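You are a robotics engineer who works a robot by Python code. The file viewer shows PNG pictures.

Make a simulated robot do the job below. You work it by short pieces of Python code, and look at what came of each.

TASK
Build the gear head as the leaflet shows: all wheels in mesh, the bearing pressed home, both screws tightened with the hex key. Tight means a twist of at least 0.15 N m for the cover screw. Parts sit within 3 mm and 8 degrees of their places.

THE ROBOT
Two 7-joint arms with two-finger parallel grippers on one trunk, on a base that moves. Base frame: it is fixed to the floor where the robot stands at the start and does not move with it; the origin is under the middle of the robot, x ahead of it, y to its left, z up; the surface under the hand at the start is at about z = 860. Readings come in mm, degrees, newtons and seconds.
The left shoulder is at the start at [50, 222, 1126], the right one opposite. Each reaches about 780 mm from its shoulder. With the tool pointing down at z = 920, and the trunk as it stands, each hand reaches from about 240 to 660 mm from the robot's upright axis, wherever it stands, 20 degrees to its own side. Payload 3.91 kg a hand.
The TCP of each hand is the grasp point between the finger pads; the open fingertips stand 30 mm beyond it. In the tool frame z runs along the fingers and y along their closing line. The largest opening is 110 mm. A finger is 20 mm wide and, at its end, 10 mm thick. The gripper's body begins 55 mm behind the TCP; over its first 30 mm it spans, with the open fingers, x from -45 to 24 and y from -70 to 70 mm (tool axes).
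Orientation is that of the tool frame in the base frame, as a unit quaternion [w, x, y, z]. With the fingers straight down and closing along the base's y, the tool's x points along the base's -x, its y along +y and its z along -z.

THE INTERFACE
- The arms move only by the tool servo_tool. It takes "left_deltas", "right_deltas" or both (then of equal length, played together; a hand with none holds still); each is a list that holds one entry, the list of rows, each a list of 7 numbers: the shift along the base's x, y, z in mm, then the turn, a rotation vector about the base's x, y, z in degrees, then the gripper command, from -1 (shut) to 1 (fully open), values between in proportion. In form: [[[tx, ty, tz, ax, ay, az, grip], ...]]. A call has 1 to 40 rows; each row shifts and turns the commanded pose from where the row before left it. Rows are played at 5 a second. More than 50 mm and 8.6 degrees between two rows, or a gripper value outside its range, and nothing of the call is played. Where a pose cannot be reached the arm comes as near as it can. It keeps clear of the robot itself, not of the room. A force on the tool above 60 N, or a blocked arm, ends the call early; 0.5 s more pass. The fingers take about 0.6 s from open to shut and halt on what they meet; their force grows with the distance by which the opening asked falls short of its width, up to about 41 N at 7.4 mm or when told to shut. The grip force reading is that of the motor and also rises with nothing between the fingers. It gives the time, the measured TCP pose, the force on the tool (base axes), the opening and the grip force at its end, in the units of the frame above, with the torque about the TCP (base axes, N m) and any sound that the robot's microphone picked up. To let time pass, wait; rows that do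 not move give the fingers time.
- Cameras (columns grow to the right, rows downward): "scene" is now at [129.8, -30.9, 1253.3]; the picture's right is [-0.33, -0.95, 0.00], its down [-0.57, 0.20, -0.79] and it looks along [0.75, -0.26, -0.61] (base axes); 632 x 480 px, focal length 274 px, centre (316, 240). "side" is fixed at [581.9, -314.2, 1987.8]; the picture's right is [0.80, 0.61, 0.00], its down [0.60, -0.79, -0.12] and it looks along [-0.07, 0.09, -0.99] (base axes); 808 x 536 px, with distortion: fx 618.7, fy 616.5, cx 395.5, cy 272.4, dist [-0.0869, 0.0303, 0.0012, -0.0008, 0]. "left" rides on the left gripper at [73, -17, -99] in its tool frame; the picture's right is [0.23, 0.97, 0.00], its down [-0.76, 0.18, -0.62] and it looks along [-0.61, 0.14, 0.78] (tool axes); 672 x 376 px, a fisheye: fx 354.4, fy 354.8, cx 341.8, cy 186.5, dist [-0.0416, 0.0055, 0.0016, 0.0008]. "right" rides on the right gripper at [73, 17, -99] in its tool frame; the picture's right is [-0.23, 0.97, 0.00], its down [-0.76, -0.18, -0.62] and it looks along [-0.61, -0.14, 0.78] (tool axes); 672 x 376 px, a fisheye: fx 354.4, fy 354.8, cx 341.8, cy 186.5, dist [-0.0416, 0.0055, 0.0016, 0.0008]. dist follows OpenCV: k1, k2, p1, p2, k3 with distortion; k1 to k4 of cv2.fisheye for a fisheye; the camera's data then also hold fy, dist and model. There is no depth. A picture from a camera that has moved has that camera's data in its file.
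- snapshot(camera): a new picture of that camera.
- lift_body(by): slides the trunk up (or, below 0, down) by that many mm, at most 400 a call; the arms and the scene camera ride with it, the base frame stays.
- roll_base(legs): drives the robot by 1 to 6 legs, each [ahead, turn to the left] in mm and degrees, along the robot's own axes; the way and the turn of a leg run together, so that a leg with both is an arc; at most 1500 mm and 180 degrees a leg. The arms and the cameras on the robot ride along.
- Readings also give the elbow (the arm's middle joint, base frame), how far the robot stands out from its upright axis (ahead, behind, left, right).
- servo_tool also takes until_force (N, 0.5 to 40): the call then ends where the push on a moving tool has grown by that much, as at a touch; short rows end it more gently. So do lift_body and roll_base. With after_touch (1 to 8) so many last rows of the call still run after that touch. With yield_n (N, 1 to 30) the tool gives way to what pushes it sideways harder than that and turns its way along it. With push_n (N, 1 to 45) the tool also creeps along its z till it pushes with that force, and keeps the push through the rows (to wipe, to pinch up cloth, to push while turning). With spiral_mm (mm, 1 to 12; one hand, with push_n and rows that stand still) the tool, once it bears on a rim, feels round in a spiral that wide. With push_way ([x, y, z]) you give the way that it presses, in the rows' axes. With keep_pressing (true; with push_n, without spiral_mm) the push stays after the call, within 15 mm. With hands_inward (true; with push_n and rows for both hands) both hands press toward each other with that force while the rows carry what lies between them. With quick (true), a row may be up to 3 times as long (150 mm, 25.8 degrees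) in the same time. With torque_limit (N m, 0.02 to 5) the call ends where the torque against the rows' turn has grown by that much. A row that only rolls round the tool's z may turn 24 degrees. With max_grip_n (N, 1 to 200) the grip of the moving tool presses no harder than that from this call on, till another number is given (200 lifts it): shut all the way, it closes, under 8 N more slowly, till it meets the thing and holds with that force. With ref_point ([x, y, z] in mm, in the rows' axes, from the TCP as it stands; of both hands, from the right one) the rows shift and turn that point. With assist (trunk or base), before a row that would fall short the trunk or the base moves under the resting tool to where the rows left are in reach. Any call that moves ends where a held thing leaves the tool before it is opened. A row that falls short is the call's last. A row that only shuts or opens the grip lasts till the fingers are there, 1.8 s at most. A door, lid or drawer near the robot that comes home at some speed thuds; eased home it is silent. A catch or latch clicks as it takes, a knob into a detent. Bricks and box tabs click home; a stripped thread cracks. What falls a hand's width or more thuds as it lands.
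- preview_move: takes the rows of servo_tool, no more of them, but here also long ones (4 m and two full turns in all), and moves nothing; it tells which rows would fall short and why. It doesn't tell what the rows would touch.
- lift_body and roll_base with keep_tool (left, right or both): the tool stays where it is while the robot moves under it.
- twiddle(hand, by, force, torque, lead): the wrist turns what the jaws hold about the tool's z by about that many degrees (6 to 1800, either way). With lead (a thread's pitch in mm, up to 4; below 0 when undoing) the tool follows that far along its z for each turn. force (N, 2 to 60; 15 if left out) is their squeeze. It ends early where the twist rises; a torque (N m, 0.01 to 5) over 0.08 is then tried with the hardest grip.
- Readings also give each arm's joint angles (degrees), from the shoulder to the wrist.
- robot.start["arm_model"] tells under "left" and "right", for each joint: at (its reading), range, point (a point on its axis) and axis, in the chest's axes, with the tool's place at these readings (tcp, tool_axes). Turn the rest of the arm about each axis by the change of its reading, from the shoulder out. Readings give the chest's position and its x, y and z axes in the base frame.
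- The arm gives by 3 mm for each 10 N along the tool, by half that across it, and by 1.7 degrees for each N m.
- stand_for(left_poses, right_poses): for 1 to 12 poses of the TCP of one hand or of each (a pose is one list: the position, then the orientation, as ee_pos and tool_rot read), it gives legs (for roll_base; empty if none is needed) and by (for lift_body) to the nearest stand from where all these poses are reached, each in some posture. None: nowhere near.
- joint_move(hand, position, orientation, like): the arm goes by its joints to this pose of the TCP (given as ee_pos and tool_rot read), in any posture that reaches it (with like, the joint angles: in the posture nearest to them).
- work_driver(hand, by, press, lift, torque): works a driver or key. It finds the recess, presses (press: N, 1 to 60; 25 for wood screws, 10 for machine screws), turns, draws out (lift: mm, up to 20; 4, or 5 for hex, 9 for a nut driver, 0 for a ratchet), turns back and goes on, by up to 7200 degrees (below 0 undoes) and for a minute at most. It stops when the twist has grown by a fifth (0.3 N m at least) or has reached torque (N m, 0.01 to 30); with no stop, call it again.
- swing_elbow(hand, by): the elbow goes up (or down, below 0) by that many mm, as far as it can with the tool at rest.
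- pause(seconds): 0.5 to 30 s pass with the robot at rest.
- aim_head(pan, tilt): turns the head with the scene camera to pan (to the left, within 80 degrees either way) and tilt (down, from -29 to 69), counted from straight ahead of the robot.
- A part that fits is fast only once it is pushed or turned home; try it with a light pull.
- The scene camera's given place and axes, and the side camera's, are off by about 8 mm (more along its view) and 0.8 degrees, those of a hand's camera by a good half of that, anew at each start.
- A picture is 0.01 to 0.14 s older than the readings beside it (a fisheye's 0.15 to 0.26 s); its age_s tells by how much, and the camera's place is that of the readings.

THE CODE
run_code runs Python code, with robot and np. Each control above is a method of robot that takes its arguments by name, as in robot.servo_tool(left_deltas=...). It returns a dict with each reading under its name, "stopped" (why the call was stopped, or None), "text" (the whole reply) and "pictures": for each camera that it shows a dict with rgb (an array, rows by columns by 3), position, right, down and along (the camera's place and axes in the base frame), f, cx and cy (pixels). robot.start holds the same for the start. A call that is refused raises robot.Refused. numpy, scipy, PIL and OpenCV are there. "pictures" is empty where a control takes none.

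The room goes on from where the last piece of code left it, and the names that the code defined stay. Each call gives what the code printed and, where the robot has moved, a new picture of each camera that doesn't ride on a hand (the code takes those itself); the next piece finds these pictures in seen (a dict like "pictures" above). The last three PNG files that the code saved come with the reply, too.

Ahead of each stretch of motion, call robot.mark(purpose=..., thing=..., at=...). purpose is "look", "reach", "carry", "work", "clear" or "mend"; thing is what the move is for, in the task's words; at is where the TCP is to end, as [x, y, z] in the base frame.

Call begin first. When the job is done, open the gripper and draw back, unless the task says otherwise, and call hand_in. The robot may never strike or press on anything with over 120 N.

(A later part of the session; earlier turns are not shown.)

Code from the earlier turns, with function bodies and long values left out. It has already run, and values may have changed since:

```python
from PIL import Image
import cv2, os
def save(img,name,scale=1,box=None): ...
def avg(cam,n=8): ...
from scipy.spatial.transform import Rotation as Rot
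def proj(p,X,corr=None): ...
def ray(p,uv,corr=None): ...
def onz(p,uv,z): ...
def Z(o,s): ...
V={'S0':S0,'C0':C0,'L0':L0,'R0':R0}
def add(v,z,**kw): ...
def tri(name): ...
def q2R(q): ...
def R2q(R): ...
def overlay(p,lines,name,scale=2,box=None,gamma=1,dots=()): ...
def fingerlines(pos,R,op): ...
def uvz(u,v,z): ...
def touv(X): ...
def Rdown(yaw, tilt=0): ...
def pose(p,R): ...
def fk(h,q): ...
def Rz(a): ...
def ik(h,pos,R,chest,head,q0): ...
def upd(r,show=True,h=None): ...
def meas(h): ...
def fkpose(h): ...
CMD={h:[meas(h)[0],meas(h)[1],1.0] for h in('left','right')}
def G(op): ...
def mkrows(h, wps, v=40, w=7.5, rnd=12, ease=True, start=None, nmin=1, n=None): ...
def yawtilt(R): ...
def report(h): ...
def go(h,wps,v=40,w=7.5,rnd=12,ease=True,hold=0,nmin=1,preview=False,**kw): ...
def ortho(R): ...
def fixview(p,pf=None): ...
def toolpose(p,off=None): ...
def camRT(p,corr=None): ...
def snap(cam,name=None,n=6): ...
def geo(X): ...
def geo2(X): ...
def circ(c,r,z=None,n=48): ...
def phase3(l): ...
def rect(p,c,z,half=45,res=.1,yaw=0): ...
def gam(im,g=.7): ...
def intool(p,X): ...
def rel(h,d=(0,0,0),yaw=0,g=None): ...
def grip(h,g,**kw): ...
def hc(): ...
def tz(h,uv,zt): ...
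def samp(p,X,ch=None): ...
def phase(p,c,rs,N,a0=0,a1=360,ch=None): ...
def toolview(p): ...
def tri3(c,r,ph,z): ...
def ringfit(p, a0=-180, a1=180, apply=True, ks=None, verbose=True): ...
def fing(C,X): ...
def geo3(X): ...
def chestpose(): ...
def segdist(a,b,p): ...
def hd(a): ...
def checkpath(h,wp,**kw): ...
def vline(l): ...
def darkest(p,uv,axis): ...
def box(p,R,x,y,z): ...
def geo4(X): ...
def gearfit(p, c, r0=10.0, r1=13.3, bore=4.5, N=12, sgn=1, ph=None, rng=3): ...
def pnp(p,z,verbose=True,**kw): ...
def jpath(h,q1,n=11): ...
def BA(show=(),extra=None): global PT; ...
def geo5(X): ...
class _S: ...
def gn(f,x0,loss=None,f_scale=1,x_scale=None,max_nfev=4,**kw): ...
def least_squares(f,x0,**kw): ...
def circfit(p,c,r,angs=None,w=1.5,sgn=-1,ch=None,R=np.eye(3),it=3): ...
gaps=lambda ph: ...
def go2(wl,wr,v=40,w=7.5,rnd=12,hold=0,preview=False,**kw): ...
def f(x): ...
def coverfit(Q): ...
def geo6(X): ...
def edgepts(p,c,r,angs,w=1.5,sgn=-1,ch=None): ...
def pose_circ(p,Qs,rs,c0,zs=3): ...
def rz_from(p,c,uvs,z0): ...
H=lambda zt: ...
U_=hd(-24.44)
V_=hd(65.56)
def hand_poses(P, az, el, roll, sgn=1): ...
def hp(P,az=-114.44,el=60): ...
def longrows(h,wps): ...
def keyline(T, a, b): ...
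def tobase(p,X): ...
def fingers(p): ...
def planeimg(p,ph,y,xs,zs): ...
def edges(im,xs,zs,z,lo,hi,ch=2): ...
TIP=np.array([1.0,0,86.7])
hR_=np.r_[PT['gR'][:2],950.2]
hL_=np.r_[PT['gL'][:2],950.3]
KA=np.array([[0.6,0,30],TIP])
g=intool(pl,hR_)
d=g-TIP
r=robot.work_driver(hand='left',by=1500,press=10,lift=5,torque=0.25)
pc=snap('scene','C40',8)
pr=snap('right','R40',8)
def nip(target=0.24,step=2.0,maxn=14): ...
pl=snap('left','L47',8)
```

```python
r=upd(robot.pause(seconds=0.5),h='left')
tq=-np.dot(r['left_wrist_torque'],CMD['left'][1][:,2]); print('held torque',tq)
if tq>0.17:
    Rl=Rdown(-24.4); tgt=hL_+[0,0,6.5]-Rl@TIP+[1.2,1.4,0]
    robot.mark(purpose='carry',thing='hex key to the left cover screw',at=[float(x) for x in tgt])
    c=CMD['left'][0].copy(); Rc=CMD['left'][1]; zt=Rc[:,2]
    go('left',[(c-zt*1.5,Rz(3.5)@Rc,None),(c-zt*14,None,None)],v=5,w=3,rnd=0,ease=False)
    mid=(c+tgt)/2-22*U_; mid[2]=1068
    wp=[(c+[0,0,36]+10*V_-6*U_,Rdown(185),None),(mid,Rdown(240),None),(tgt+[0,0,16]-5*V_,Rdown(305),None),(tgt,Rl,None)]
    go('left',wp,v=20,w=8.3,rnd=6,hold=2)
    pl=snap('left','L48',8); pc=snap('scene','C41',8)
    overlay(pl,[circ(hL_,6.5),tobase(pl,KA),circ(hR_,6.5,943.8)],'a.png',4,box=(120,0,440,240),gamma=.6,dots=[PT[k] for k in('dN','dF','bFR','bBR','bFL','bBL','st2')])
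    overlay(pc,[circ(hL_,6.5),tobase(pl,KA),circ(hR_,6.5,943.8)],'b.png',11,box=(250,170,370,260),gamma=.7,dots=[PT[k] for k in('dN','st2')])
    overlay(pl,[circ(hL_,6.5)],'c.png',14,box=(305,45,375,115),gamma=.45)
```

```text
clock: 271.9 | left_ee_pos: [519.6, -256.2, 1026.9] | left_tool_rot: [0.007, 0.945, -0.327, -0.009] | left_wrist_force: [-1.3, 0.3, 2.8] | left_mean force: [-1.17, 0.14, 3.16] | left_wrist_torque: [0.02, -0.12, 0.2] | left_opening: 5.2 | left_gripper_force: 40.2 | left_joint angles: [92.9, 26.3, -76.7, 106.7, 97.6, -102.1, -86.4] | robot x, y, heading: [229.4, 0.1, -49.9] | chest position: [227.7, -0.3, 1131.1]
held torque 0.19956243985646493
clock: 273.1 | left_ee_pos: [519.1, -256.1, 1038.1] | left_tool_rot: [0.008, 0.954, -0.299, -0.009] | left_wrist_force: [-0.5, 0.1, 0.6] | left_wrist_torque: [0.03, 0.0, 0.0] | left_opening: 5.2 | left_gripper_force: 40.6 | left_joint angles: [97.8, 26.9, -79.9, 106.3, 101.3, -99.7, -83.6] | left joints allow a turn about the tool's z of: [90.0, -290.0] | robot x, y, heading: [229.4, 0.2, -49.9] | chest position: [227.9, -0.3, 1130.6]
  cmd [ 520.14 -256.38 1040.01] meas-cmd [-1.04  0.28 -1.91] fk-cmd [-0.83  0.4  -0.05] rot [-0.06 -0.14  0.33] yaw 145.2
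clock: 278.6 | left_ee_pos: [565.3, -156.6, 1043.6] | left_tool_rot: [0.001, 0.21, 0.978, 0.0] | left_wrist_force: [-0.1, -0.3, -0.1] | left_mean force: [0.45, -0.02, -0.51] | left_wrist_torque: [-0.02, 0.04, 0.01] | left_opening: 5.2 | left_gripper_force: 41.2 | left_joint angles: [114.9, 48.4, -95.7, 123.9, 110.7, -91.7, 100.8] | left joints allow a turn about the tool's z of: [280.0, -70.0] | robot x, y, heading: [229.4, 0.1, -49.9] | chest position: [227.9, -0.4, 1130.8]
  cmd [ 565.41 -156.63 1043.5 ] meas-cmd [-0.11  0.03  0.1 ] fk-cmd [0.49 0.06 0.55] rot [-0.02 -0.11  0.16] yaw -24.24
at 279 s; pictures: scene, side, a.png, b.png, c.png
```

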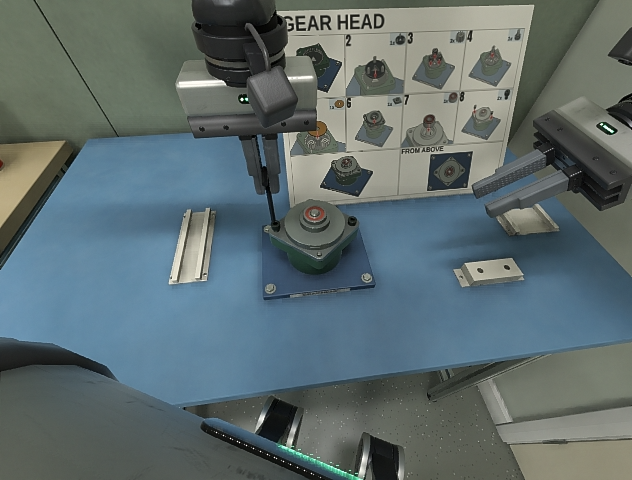

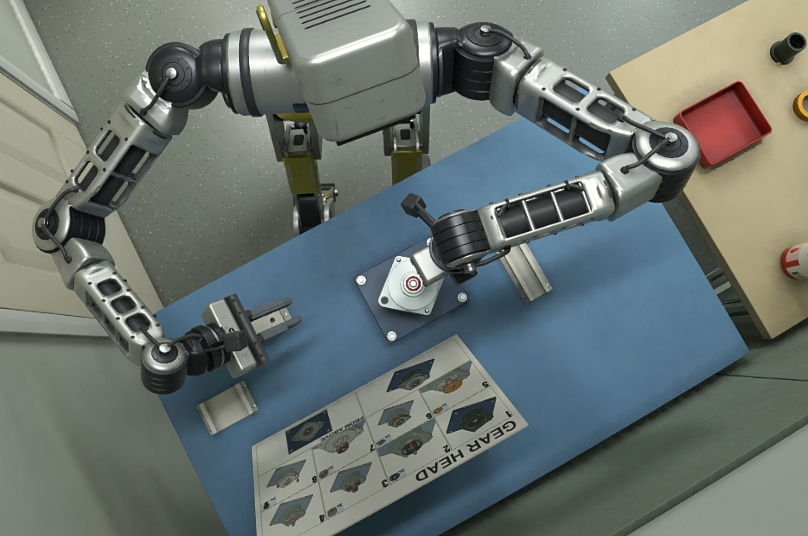

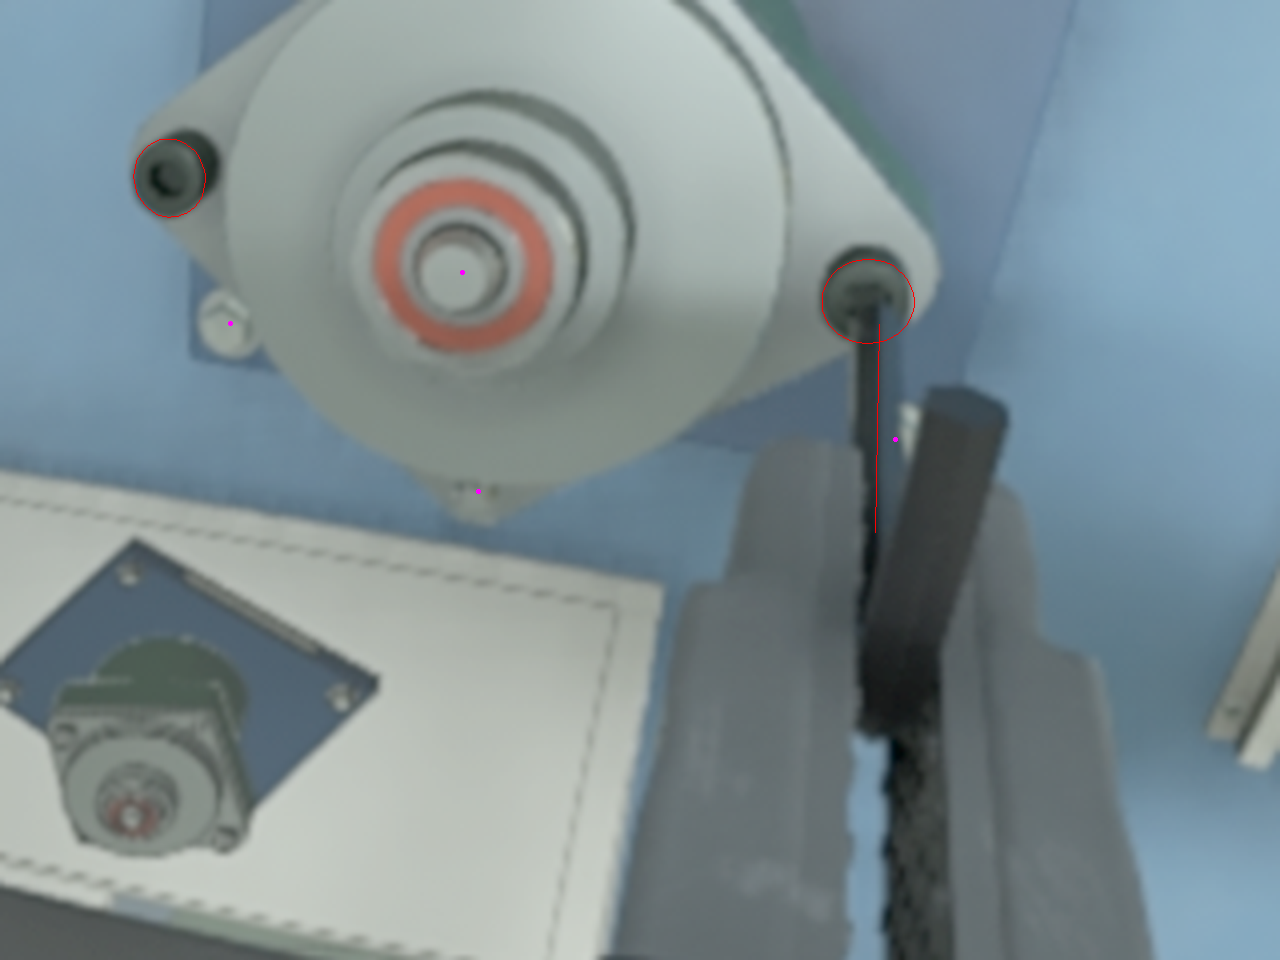

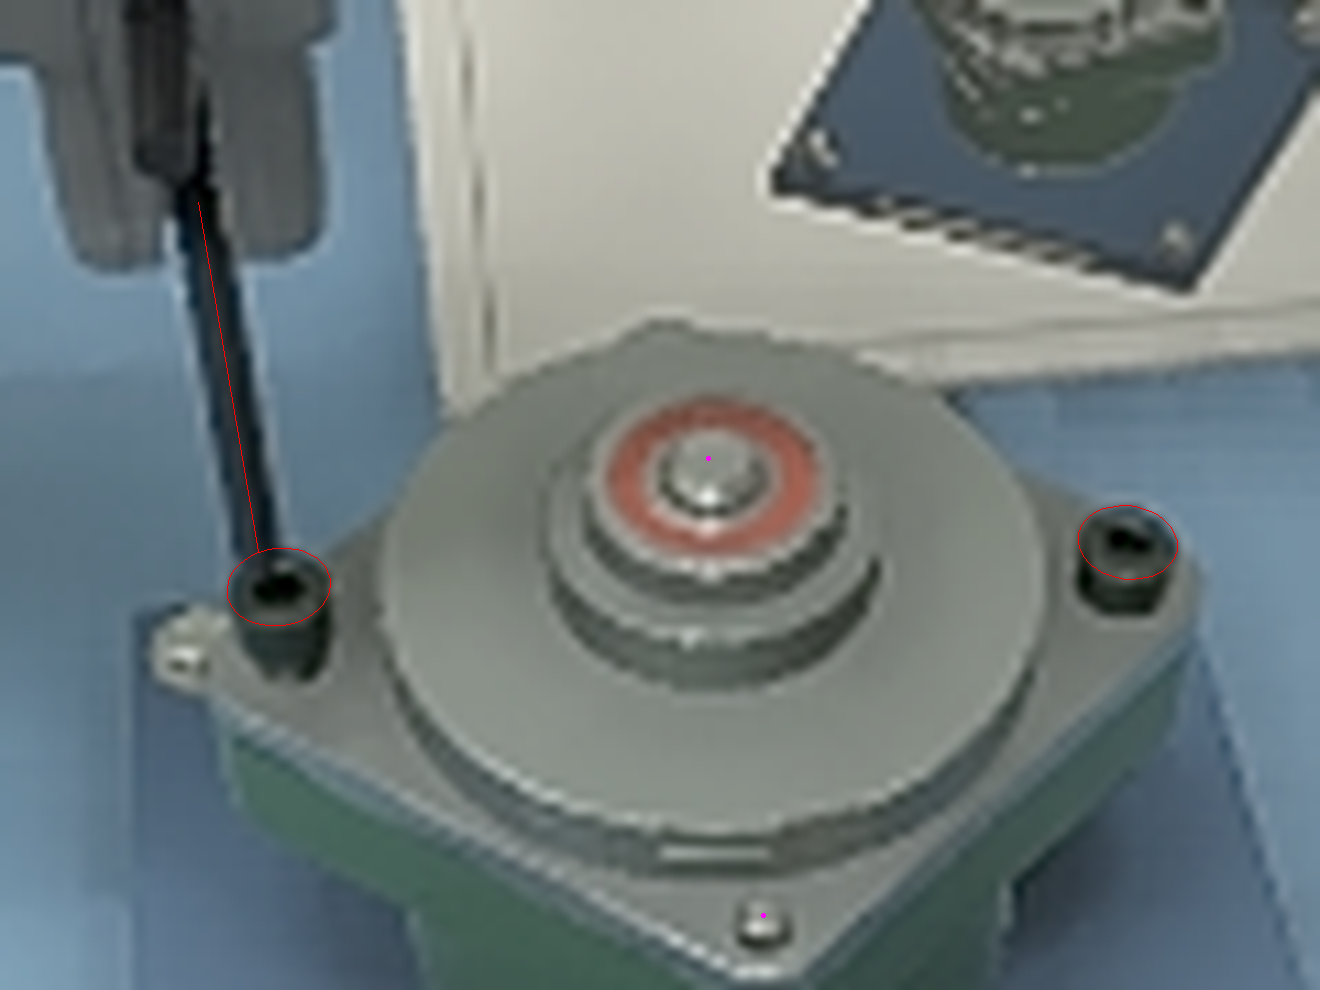

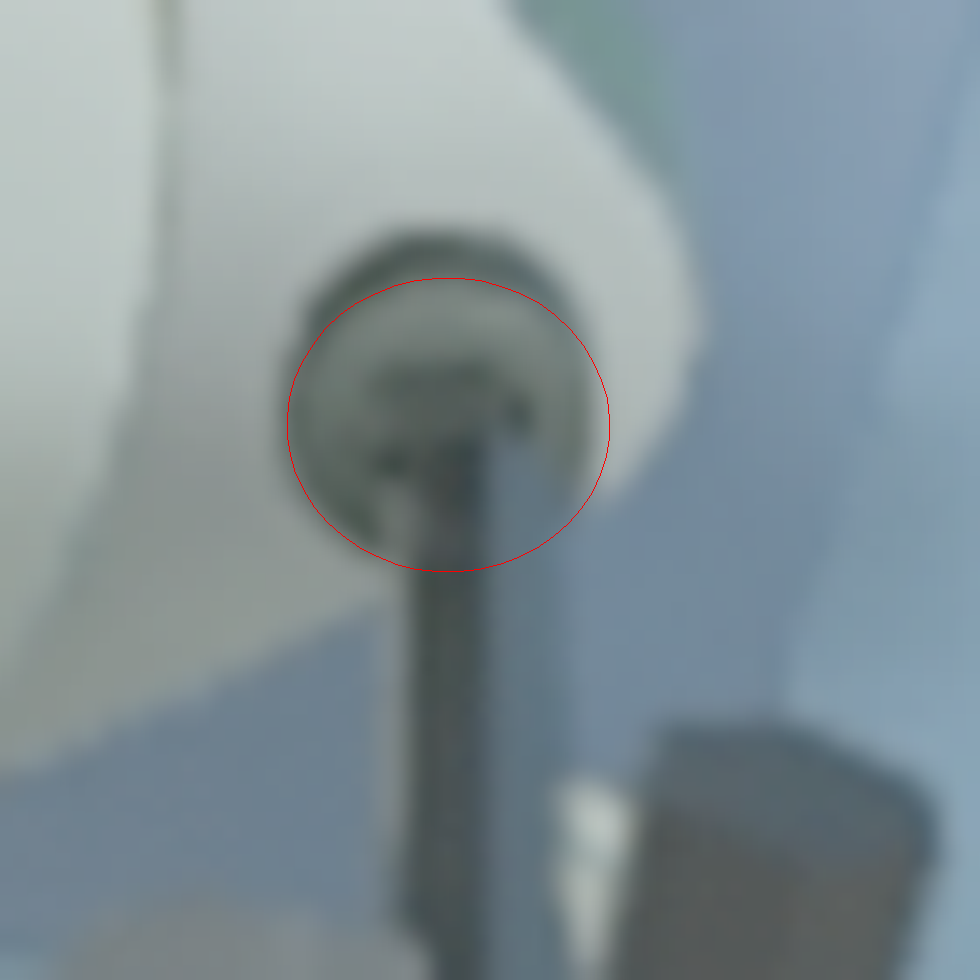

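```python
PT['sR']=np.r_[PT['gR'][:2],943.8]
pnp(pl,Z((120,0),4),sR=(169,177,.4),sL=(865,300,.4),bBR=(229,323,.5),st2=(456,276,.8))
g=intool(pl,hL_); print('head in tool',g)
d=g-TIP; d[2]=0
robot.mark(purpose='work',thing='left cover screw, with the hex key',at=[float(hL_[0]),float(hL_[1]),1027.])
if np.linalg.norm(d)<3:
    go('left',[rel('left',CMD['left'][1]@d)])
    r=robot.work_driver(hand='left',by=2400,press=10,lift=5,torque=0.25)
    upd(r,h='left')
    CMD['left']=[(meas('left')[0]+fkpose('left')[0])/2,meas('left')[1],-1]
pl=snap('left','L49',8); pc=snap('scene','C42',8)
overlay(pl,[circ(hL_,6.5,943.8),tobase(pl,KA)],'a.png',4,box=(190,0,510,240),gamma=.6,dots=[PT[k] for k in('dN','dF','bFR','bBR','bFL','st2')])
overlay(pc,[circ(hL_,6.5,943.8),tobase(pl,KA),circ(hR_,6.5,943.8)],'b.png',11,box=(250,170,370,260),gamma=.7,dots=[PT[k] for k in('dN','st2')])
print(intool(pl,np.r_[PT['gL'][:2],947]),CMD['left'][1][:,2])
```

```text
off [ 0.13  0.42  0.33 -0.   -0.    0.01] res [-0.86  0.41  0.    0.42  0.39  0.02  1.19 -1.43] tool [ 565.35 -156.08 1043.55]
head in tool [ 1.53 -2.29 93.25]
clock: 279.2 | left_ee_pos: [564.1, -157.7, 1043.6] | left_tool_rot: [0.001, 0.21, 0.978, 0.001] | left_wrist_force: [-0.2, 0.0, -0.2] | left_wrist_torque: [0.0, -0.01, -0.01] | left_opening: 5.2 | left_gripper_force: 41.4 | left_joint angles: [114.9, 47.8, -95.7, 123.6, 110.7, -91.6, 101.0] | left joints allow a turn about the tool's z of: [280.0, -70.0] | robot x, y, heading: [229.4, 0.1, -49.9] | chest position: [227.9, -0.4, 1130.8]
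  cmd [ 563.98 -158.5  1043.5 ] meas-cmd [0.12 0.8  0.1 ] fk-cmd [ 0.54 -0.4   0.78] rot [ 0.09 -0.14  0.16] yaw -24.24
clock: 341.9 | left_ee_pos: [564.3, -154.3, 1036.8] | left_tool_rot: [0.001, 0.854, 0.519, 0.012] | left_wrist_force: [0.5, -0.2, 0.4] | left_mean force: [-0.01, 0.24, 3.56] | left_wrist_torque: [-0.02, -0.01, -0.02] | left_opening: 5.3 | left_gripper_force: 41.3 | left_joint angles: [95.9, 47.0, -75.2, 124.7, 103.9, -104.4, 12.5] | robot x, y, heading: [229.4, 0.1, -49.9] | chest position: [228.2, -0.5, 1128.4] | turned: 0.0 | stopped: the bit has found no recess
[-4.96 -0.89 89.42] [ 0.02  0.01 -1.  ]
at 342 s; pictures: scene, side, a.png, b.png
```

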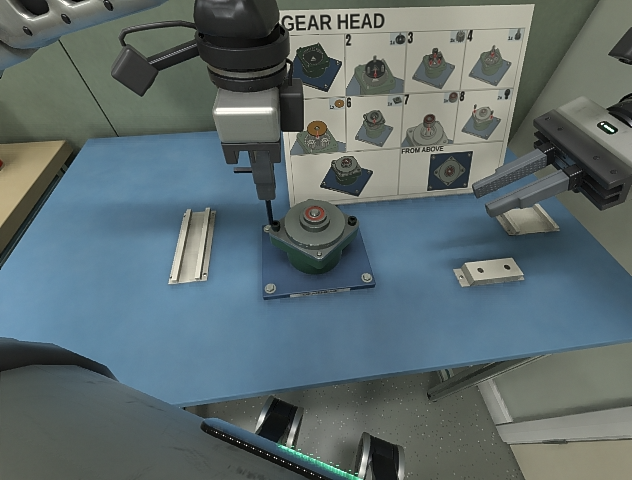

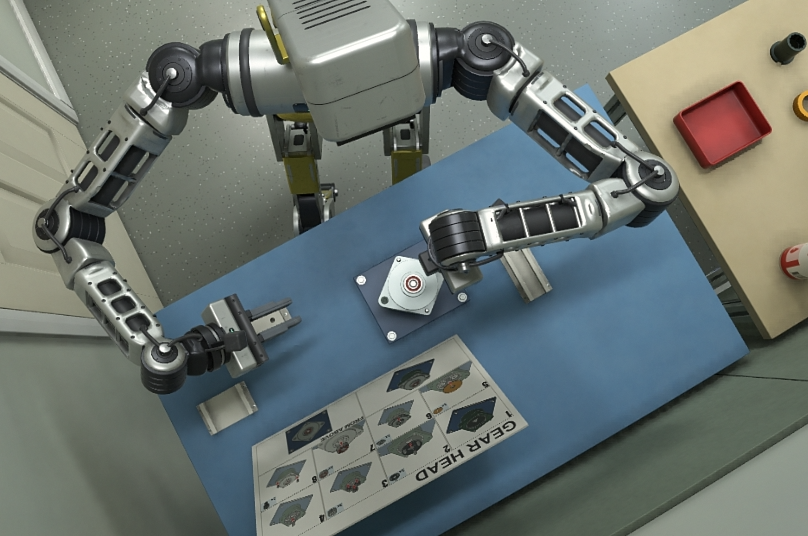

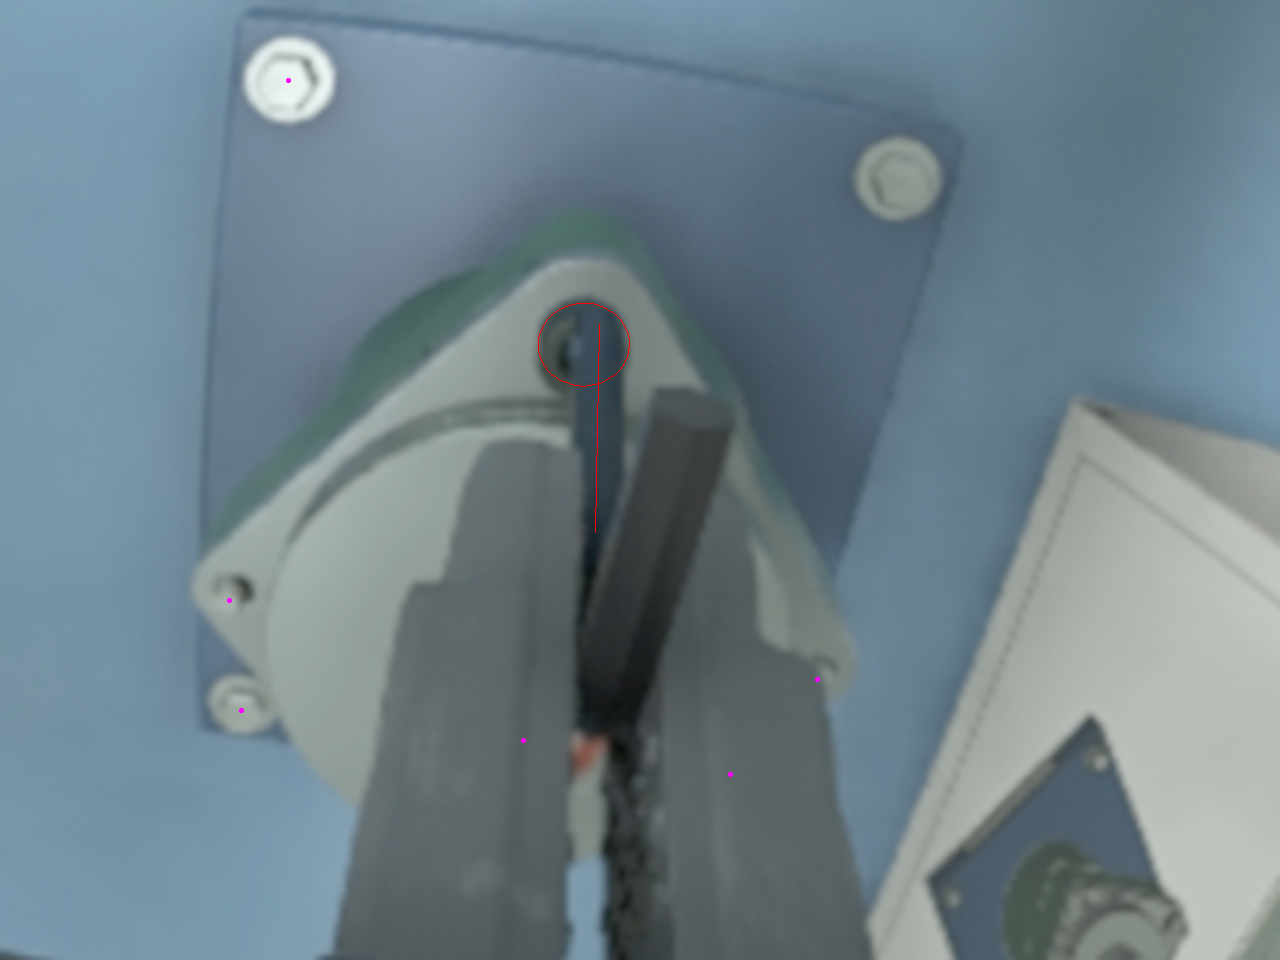

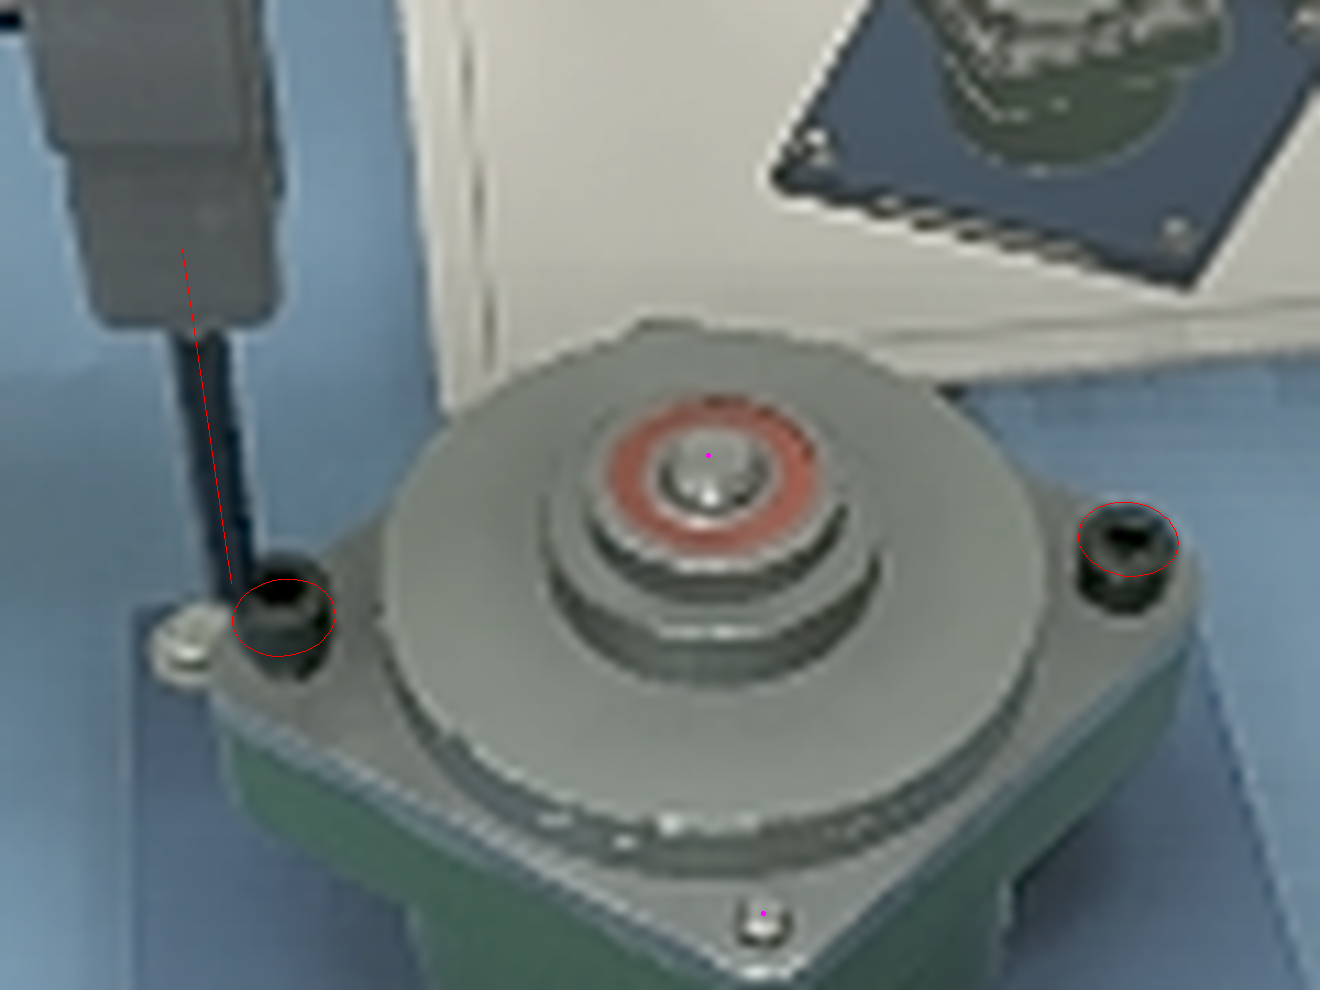

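```python
Rl=Rdown(18); tgt=hL_+[0,0,10]-Rl@TIP+[0.2,-0.2,0]
robot.mark(purpose='mend',thing='hex key over the left cover screw',at=[float(x) for x in tgt])
c=CMD['left'][0].copy()
go('left',[(c+[0,0,7],None,None),(tgt,Rl,None)],v=8,w=8.3,rnd=1,hold=2)
pl=snap('left','L50',24); pc=snap('scene','C43',8)
overlay(pl,[circ(hL_,6.5),tobase(pl,KA),circ(hR_,6.5,943.8)],'a.png',4,box=(150,0,470,240),gamma=.6,dots=[PT[k] for k in('dN','dF','bFR','bBR','bFL','bBL','st2')])
overlay(pc,[circ(hL_,6.5),tobase(pl,KA),circ(hR_,6.5,943.8)],'b.png',11,box=(250,170,370,260),gamma=.7,dots=[PT[k] for k in('dN','st2')])
im=rect(pl,hL_,950.3,half=9,res=.02,yaw=0).astype(float); lo,hi=np.percentile(im[200:700,200:700],[0.5,99.5]); Image.fromarray((np.clip((im-lo)/(hi-lo),0,1)**.8*255).astype(np.uint8)).save('c.png')
```

```text
clock: 346.4 | left_ee_pos: [563.6, -157.7, 1047.1] | left_tool_rot: [0.001, -0.157, 0.988, 0.002] | left_wrist_force: [-0.7, 0.6, -0.4] | left_mean force: [0.08, -0.23, -0.24] | left_wrist_torque: [0.02, -0.02, 0.0] | left_opening: 5.3 | left_gripper_force: 41.1 | left_joint angles: [109.7, 47.7, -89.0, 123.2, 109.7, -95.9, 144.6] | left joints allow a turn about the tool's z of: [320.0, -30.0] | robot x, y, heading: [229.4, 0.1, -49.9] | chest position: [228.2, -0.4, 1128.1]
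  cmd [ 564.45 -157.51 1047.  ] meas-cmd [-0.85 -0.19  0.1 ] fk-cmd [-0.42 -0.85 -1.09] rot [ 0.24 -0.08  0.06] yaw 18.06
at 346 s; pictures: scene, side, a.png, b.png, c.png
```

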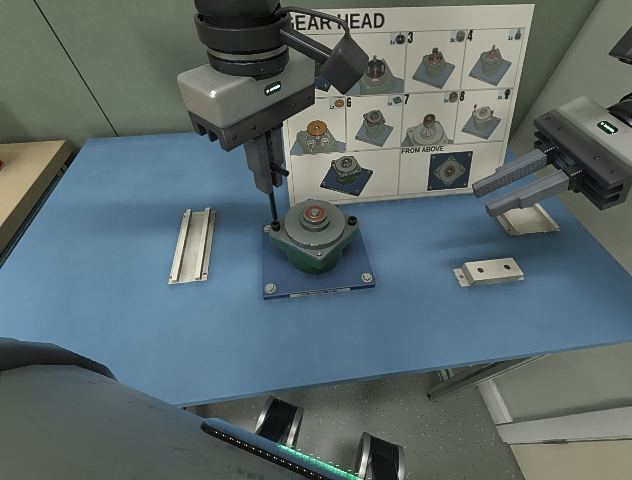

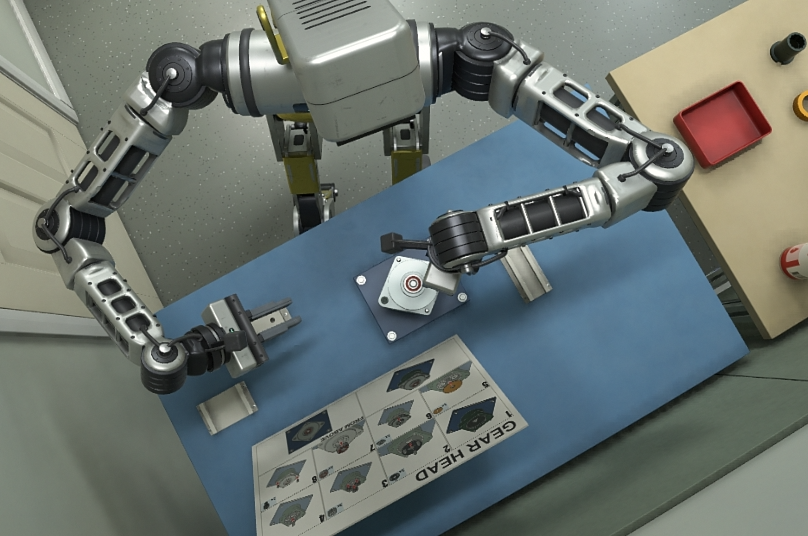

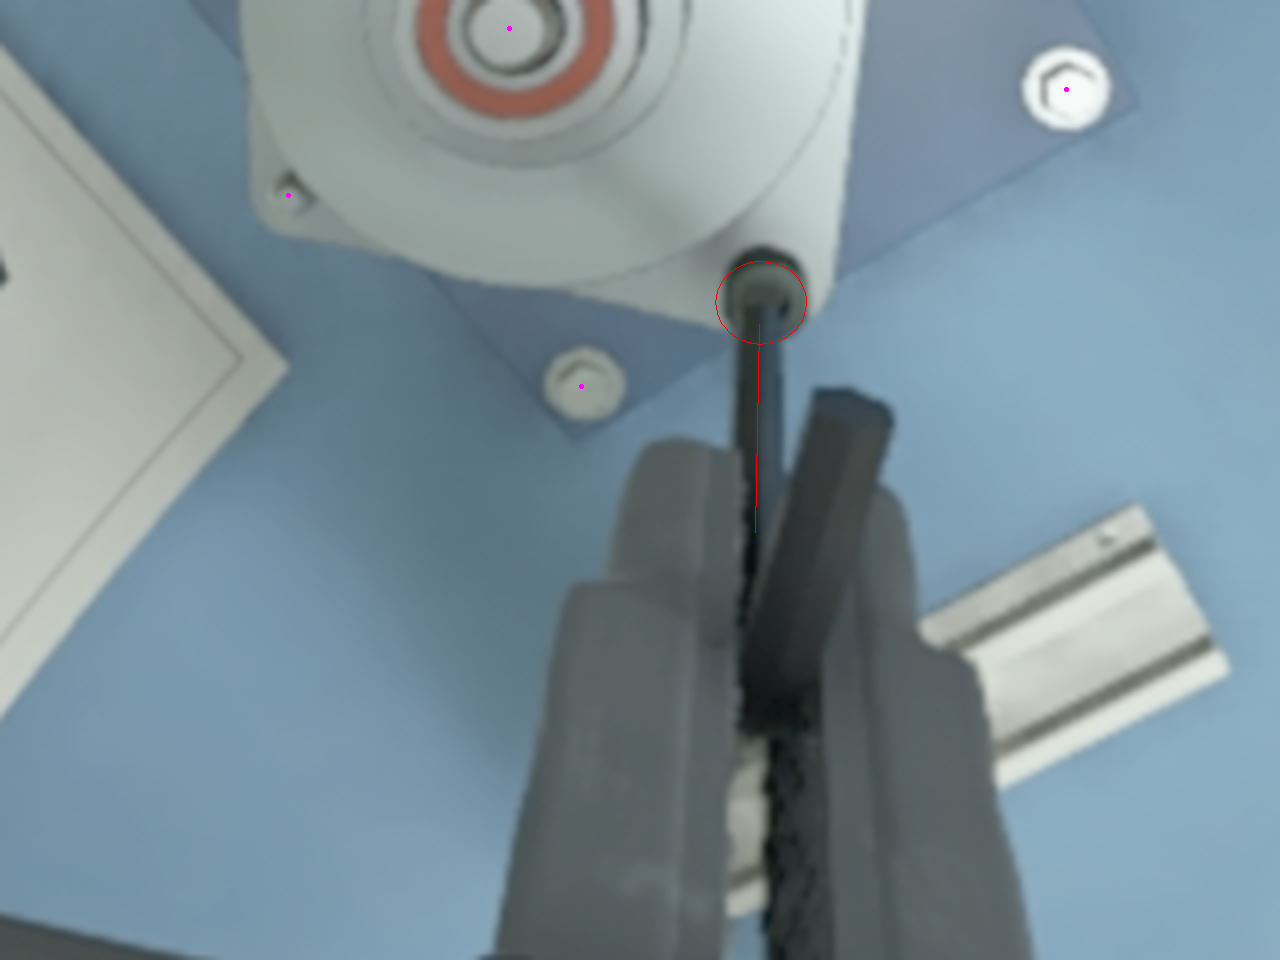

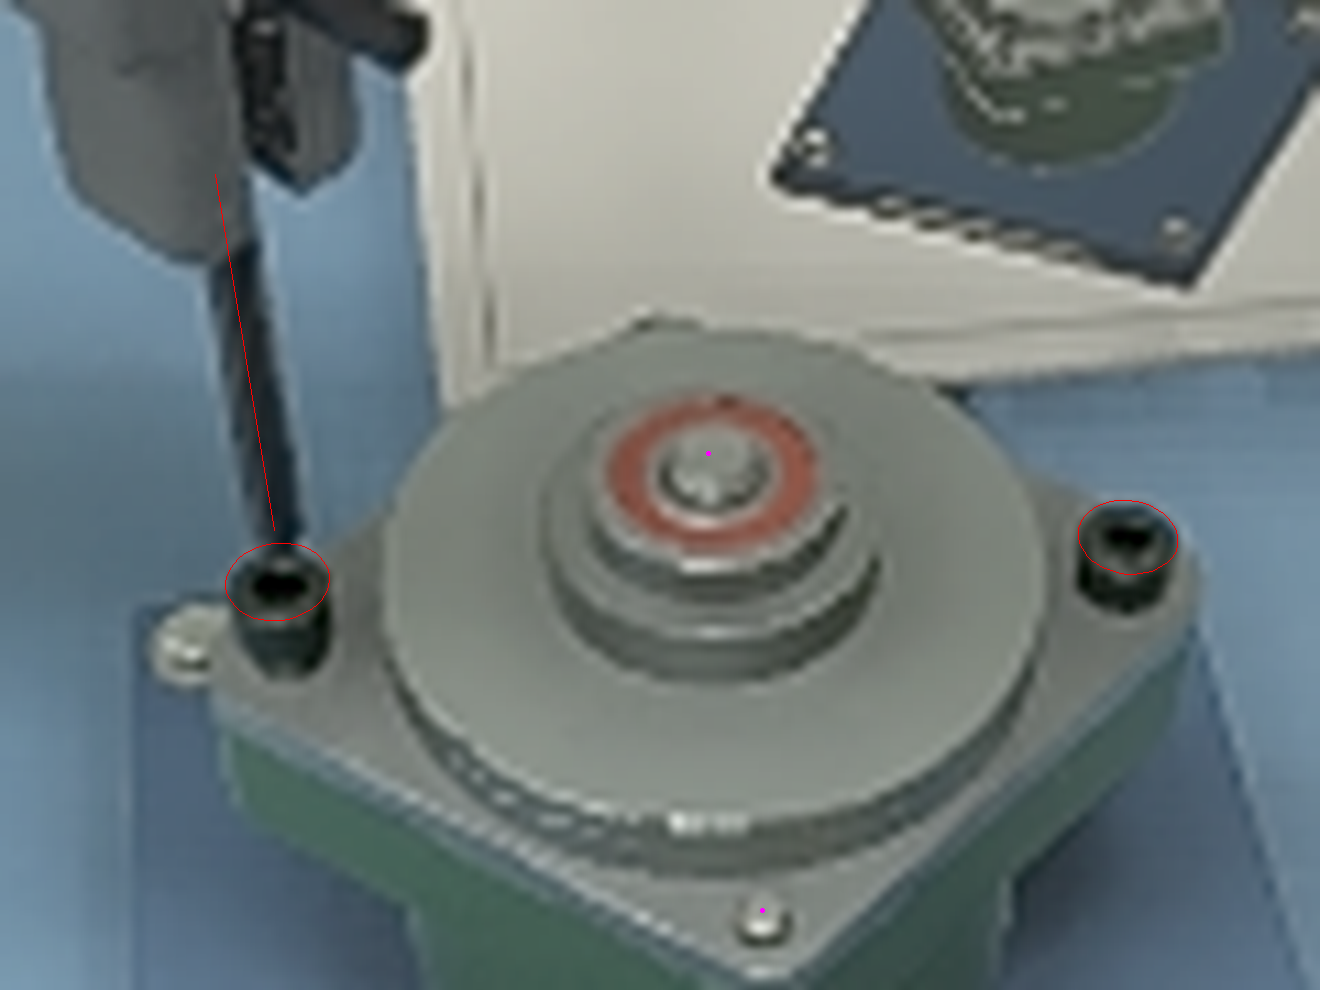

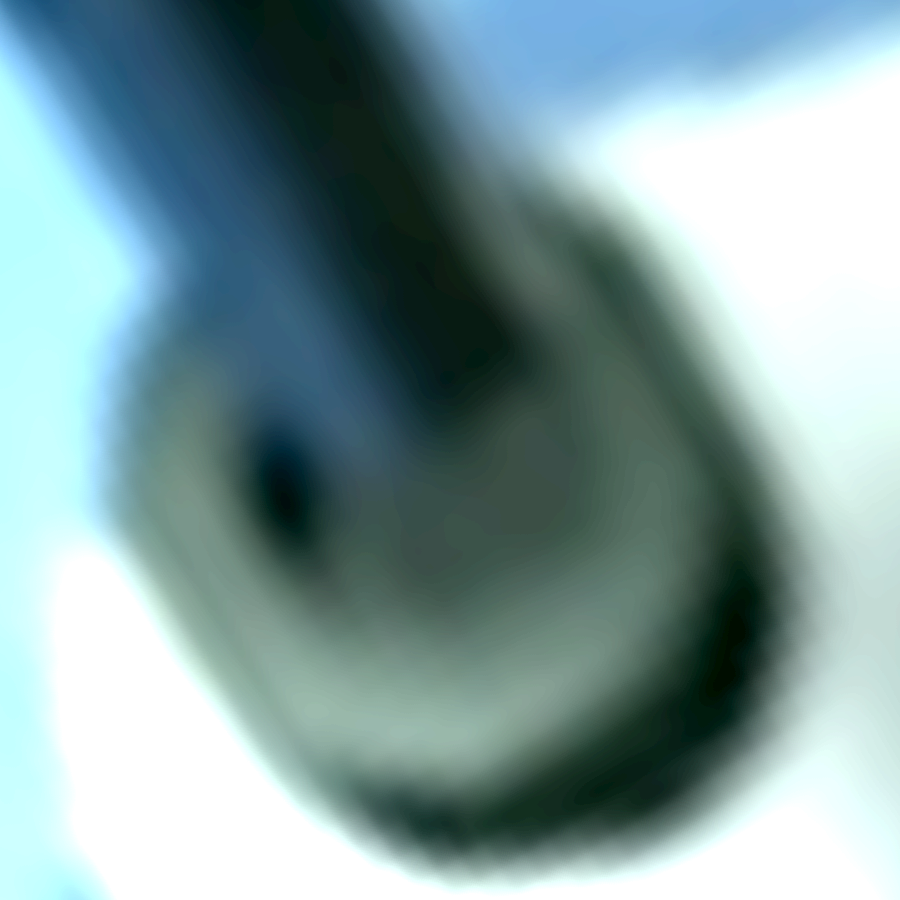

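```python
pnp(pl,Z((150,0),4),sL=(763,302,.4),bFL=(1068,89,.4),bBL=(584,387,.4),dF=(287,198,.5),st2=(506,30,.8))
print('head in tool',intool(pl,hL_))
ims=[]
for nm,zt in(('L47',83.),('L46',83.),('L50',96.),('L48',93.3),('L45',93.4),('L44',94.2)):
    tv=toolview(V[nm]); im=rect(tv,np.array([0.,0,zt]),zt,half=10,res=.05).astype(float)
    lo,hi=np.percentile(im[80:320,80:320],[0.5,99.5]); im=(np.clip((im-lo)/(hi-lo),0,1)**.8*255).astype(np.uint8).copy()
    cv2.circle(im,(200,180),130,(255,0,0),1); cv2.circle(im,(200,180),2,(255,0,0),-1); ims.append(im)
Image.fromarray(np.vstack([np.hstack(ims[:3]),np.hstack(ims[3:])])).save('a.png')
ims=[gam(V[nm]['rgb'][60:190,315:385],.55) for nm in('L43','L48','L50')]
Image.fromarray(np.hstack(ims)).resize((210*6,130*6),Image.LANCZOS).save('b.png')
```

```text
off [ 0.14 -0.05 -0.4  -0.01 -0.01 -0.1 ] res [-0.5   1.04 -0.06  0.04 -1.03 -0.04  0.73 -1.06  1.09 -0.46] tool [ 563.91 -158.23 1046.16]
head in tool [ 0.66  0.4  95.86]
at 346 s; pictures: a.png, b.png
```

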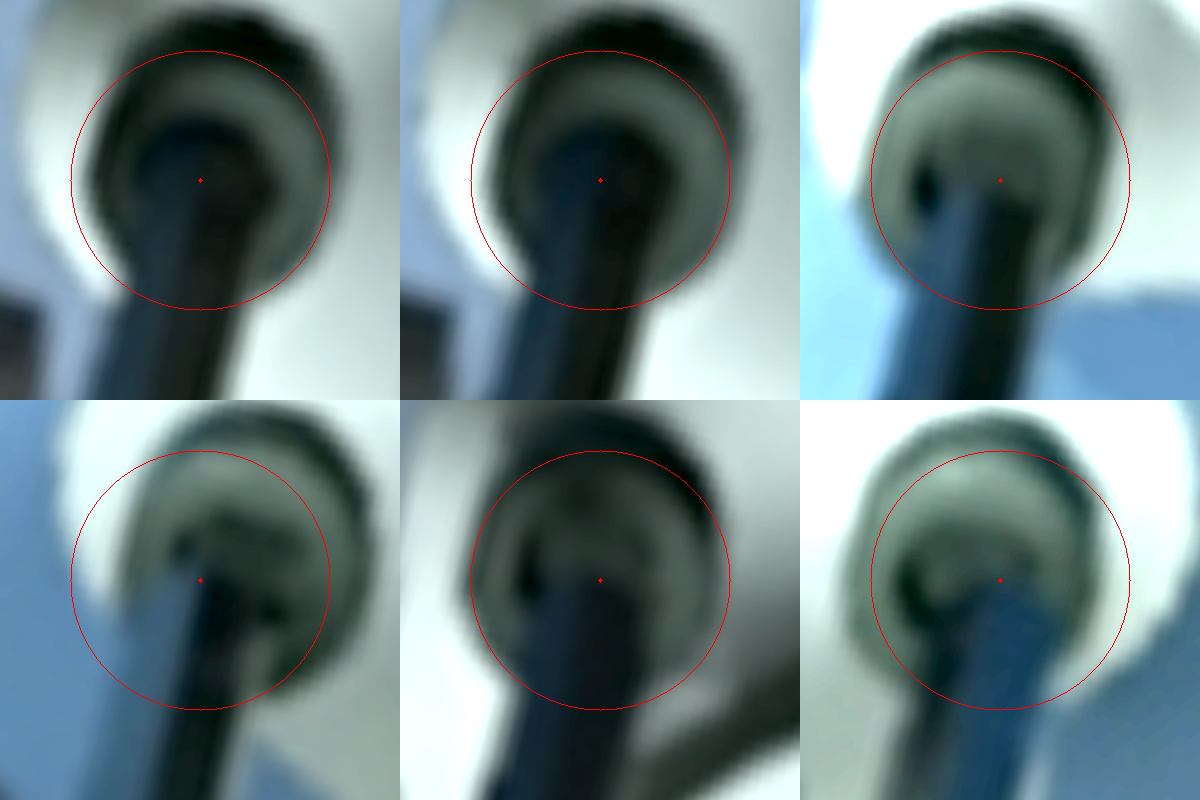

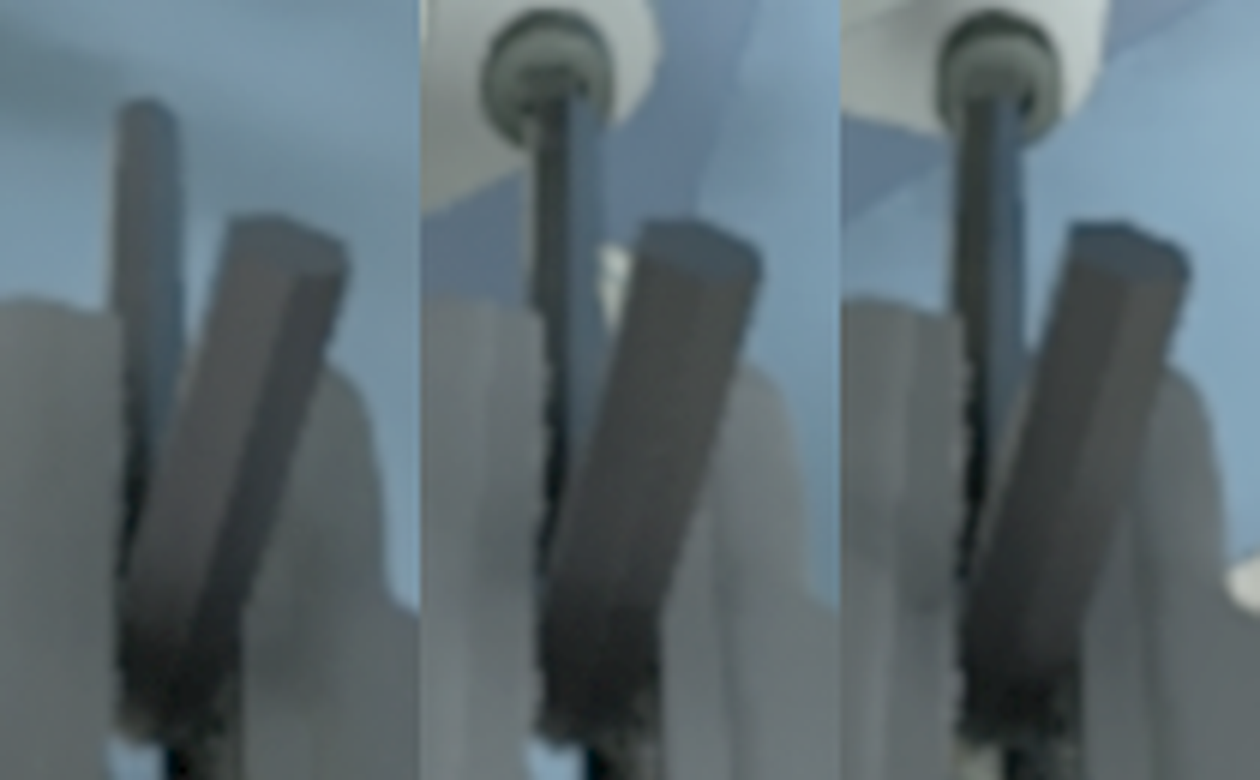

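```python
Rl=CMD['left'][1]
robot.mark(purpose='work',thing='left cover screw, with the hex key',at=[float(hL_[0]),float(hL_[1]),1027.])
go('left',[rel('left',Rl@np.array([-0.4,0.75,6.5]),yaw=-7)],v=4,hold=1)
pl=snap('left','L51',8); ENTRY=[CMD['left'][0].copy(),CMD['left'][1].copy()]
r=go('left',[rel('left',(0,0,-8))],v=1.2,ease=False,until_force=2.5)
pl=snap('left','L52',12); pc=snap('scene','C44',8)
def headview(nm,zt):
    tv=toolview(V[nm]); im=rect(tv,np.array([0.,0,zt]),zt,half=10,res=.05).astype(float)
    lo,hi=np.percentile(im[80:320,80:320],[0.5,99.5]); im=(np.clip((im-lo)/(hi-lo),0,1)**.8*255).astype(np.uint8).copy()
    cv2.circle(im,(200,180),130,(255,0,0),1); cv2.circle(im,(200,180),2,(255,0,0),-1); return im
zz=[intool(V[n],hL_)[2] for n in('L51','L52')]; print(zz)
Image.fromarray(np.hstack([headview('L47',83.),headview('L51',zz[0]),headview('L52',zz[1])])).save('a.png')
overlay(pc,[circ(hL_,6.5),tobase(pl,KA)],'b.png',14,box=(250,190,320,250),gamma=.6)
```

```text
clock: 347.2 | left_ee_pos: [564.0, -157.8, 1041.4] | left_tool_rot: [0.002, -0.093, 0.996, 0.001] | left_wrist_force: [0.2, 0.1, -0.8] | left_wrist_torque: [-0.01, 0.0, -0.02] | left_opening: 5.3 | left_gripper_force: 41.2 | left_joint angles: [108.3, 47.9, -88.6, 123.7, 108.5, -95.8, 137.8] | left joints allow a turn about the tool's z of: [310.0, -40.0] | robot x, y, heading: [229.4, 0.1, -49.9] | chest position: [228.3, -0.5, 1128.1]
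  cmd [ 564.6  -156.67 1040.5 ] meas-cmd [-0.6  -1.13  0.9 ] fk-cmd [-0.07 -1.65 -0.59] rot [ 0.14 -0.22 -0.33] yaw 10.67
clock: 349.0 | left_ee_pos: [564.0, -158.2, 1036.0] | left_tool_rot: [0.001, -0.094, 0.996, 0.001] | left_wrist_force: [-0.1, -0.5, 0.8] | left_wrist_torque: [-0.02, 0.01, 0.02] | left_opening: 5.3 | left_gripper_force: 41.2 | left_joint angles: [107.8, 48.2, -88.8, 124.1, 107.9, -95.5, 137.8] | left joints allow a turn about the tool's z of: [310.0, -40.0] | robot x, y, heading: [229.4, 0.1, -49.9] | chest position: [228.2, -0.4, 1128.1] | stopped in row 7 (left hand): the force on the tool changed by as much as was asked; the commanded pose now lies on the row's line, as far along as the tool got
  cmd [ 564.6  -156.67 1032.5 ] meas-cmd [-0.6  -1.53  3.5 ] fk-cmd [ 0.42 -0.75  3.55] rot [ 0.12 -0.1  -0.22] yaw 10.78
STOPPED stopped in row 7 (left hand): the force on the tool changed by as much as was asked; the commanded pose now lies on the row's line, as far along as the tool got
[np.float64(90.4614941855194), np.float64(85.77560014205892)]
at 349 s; pictures: scene, side, a.png, b.png
```

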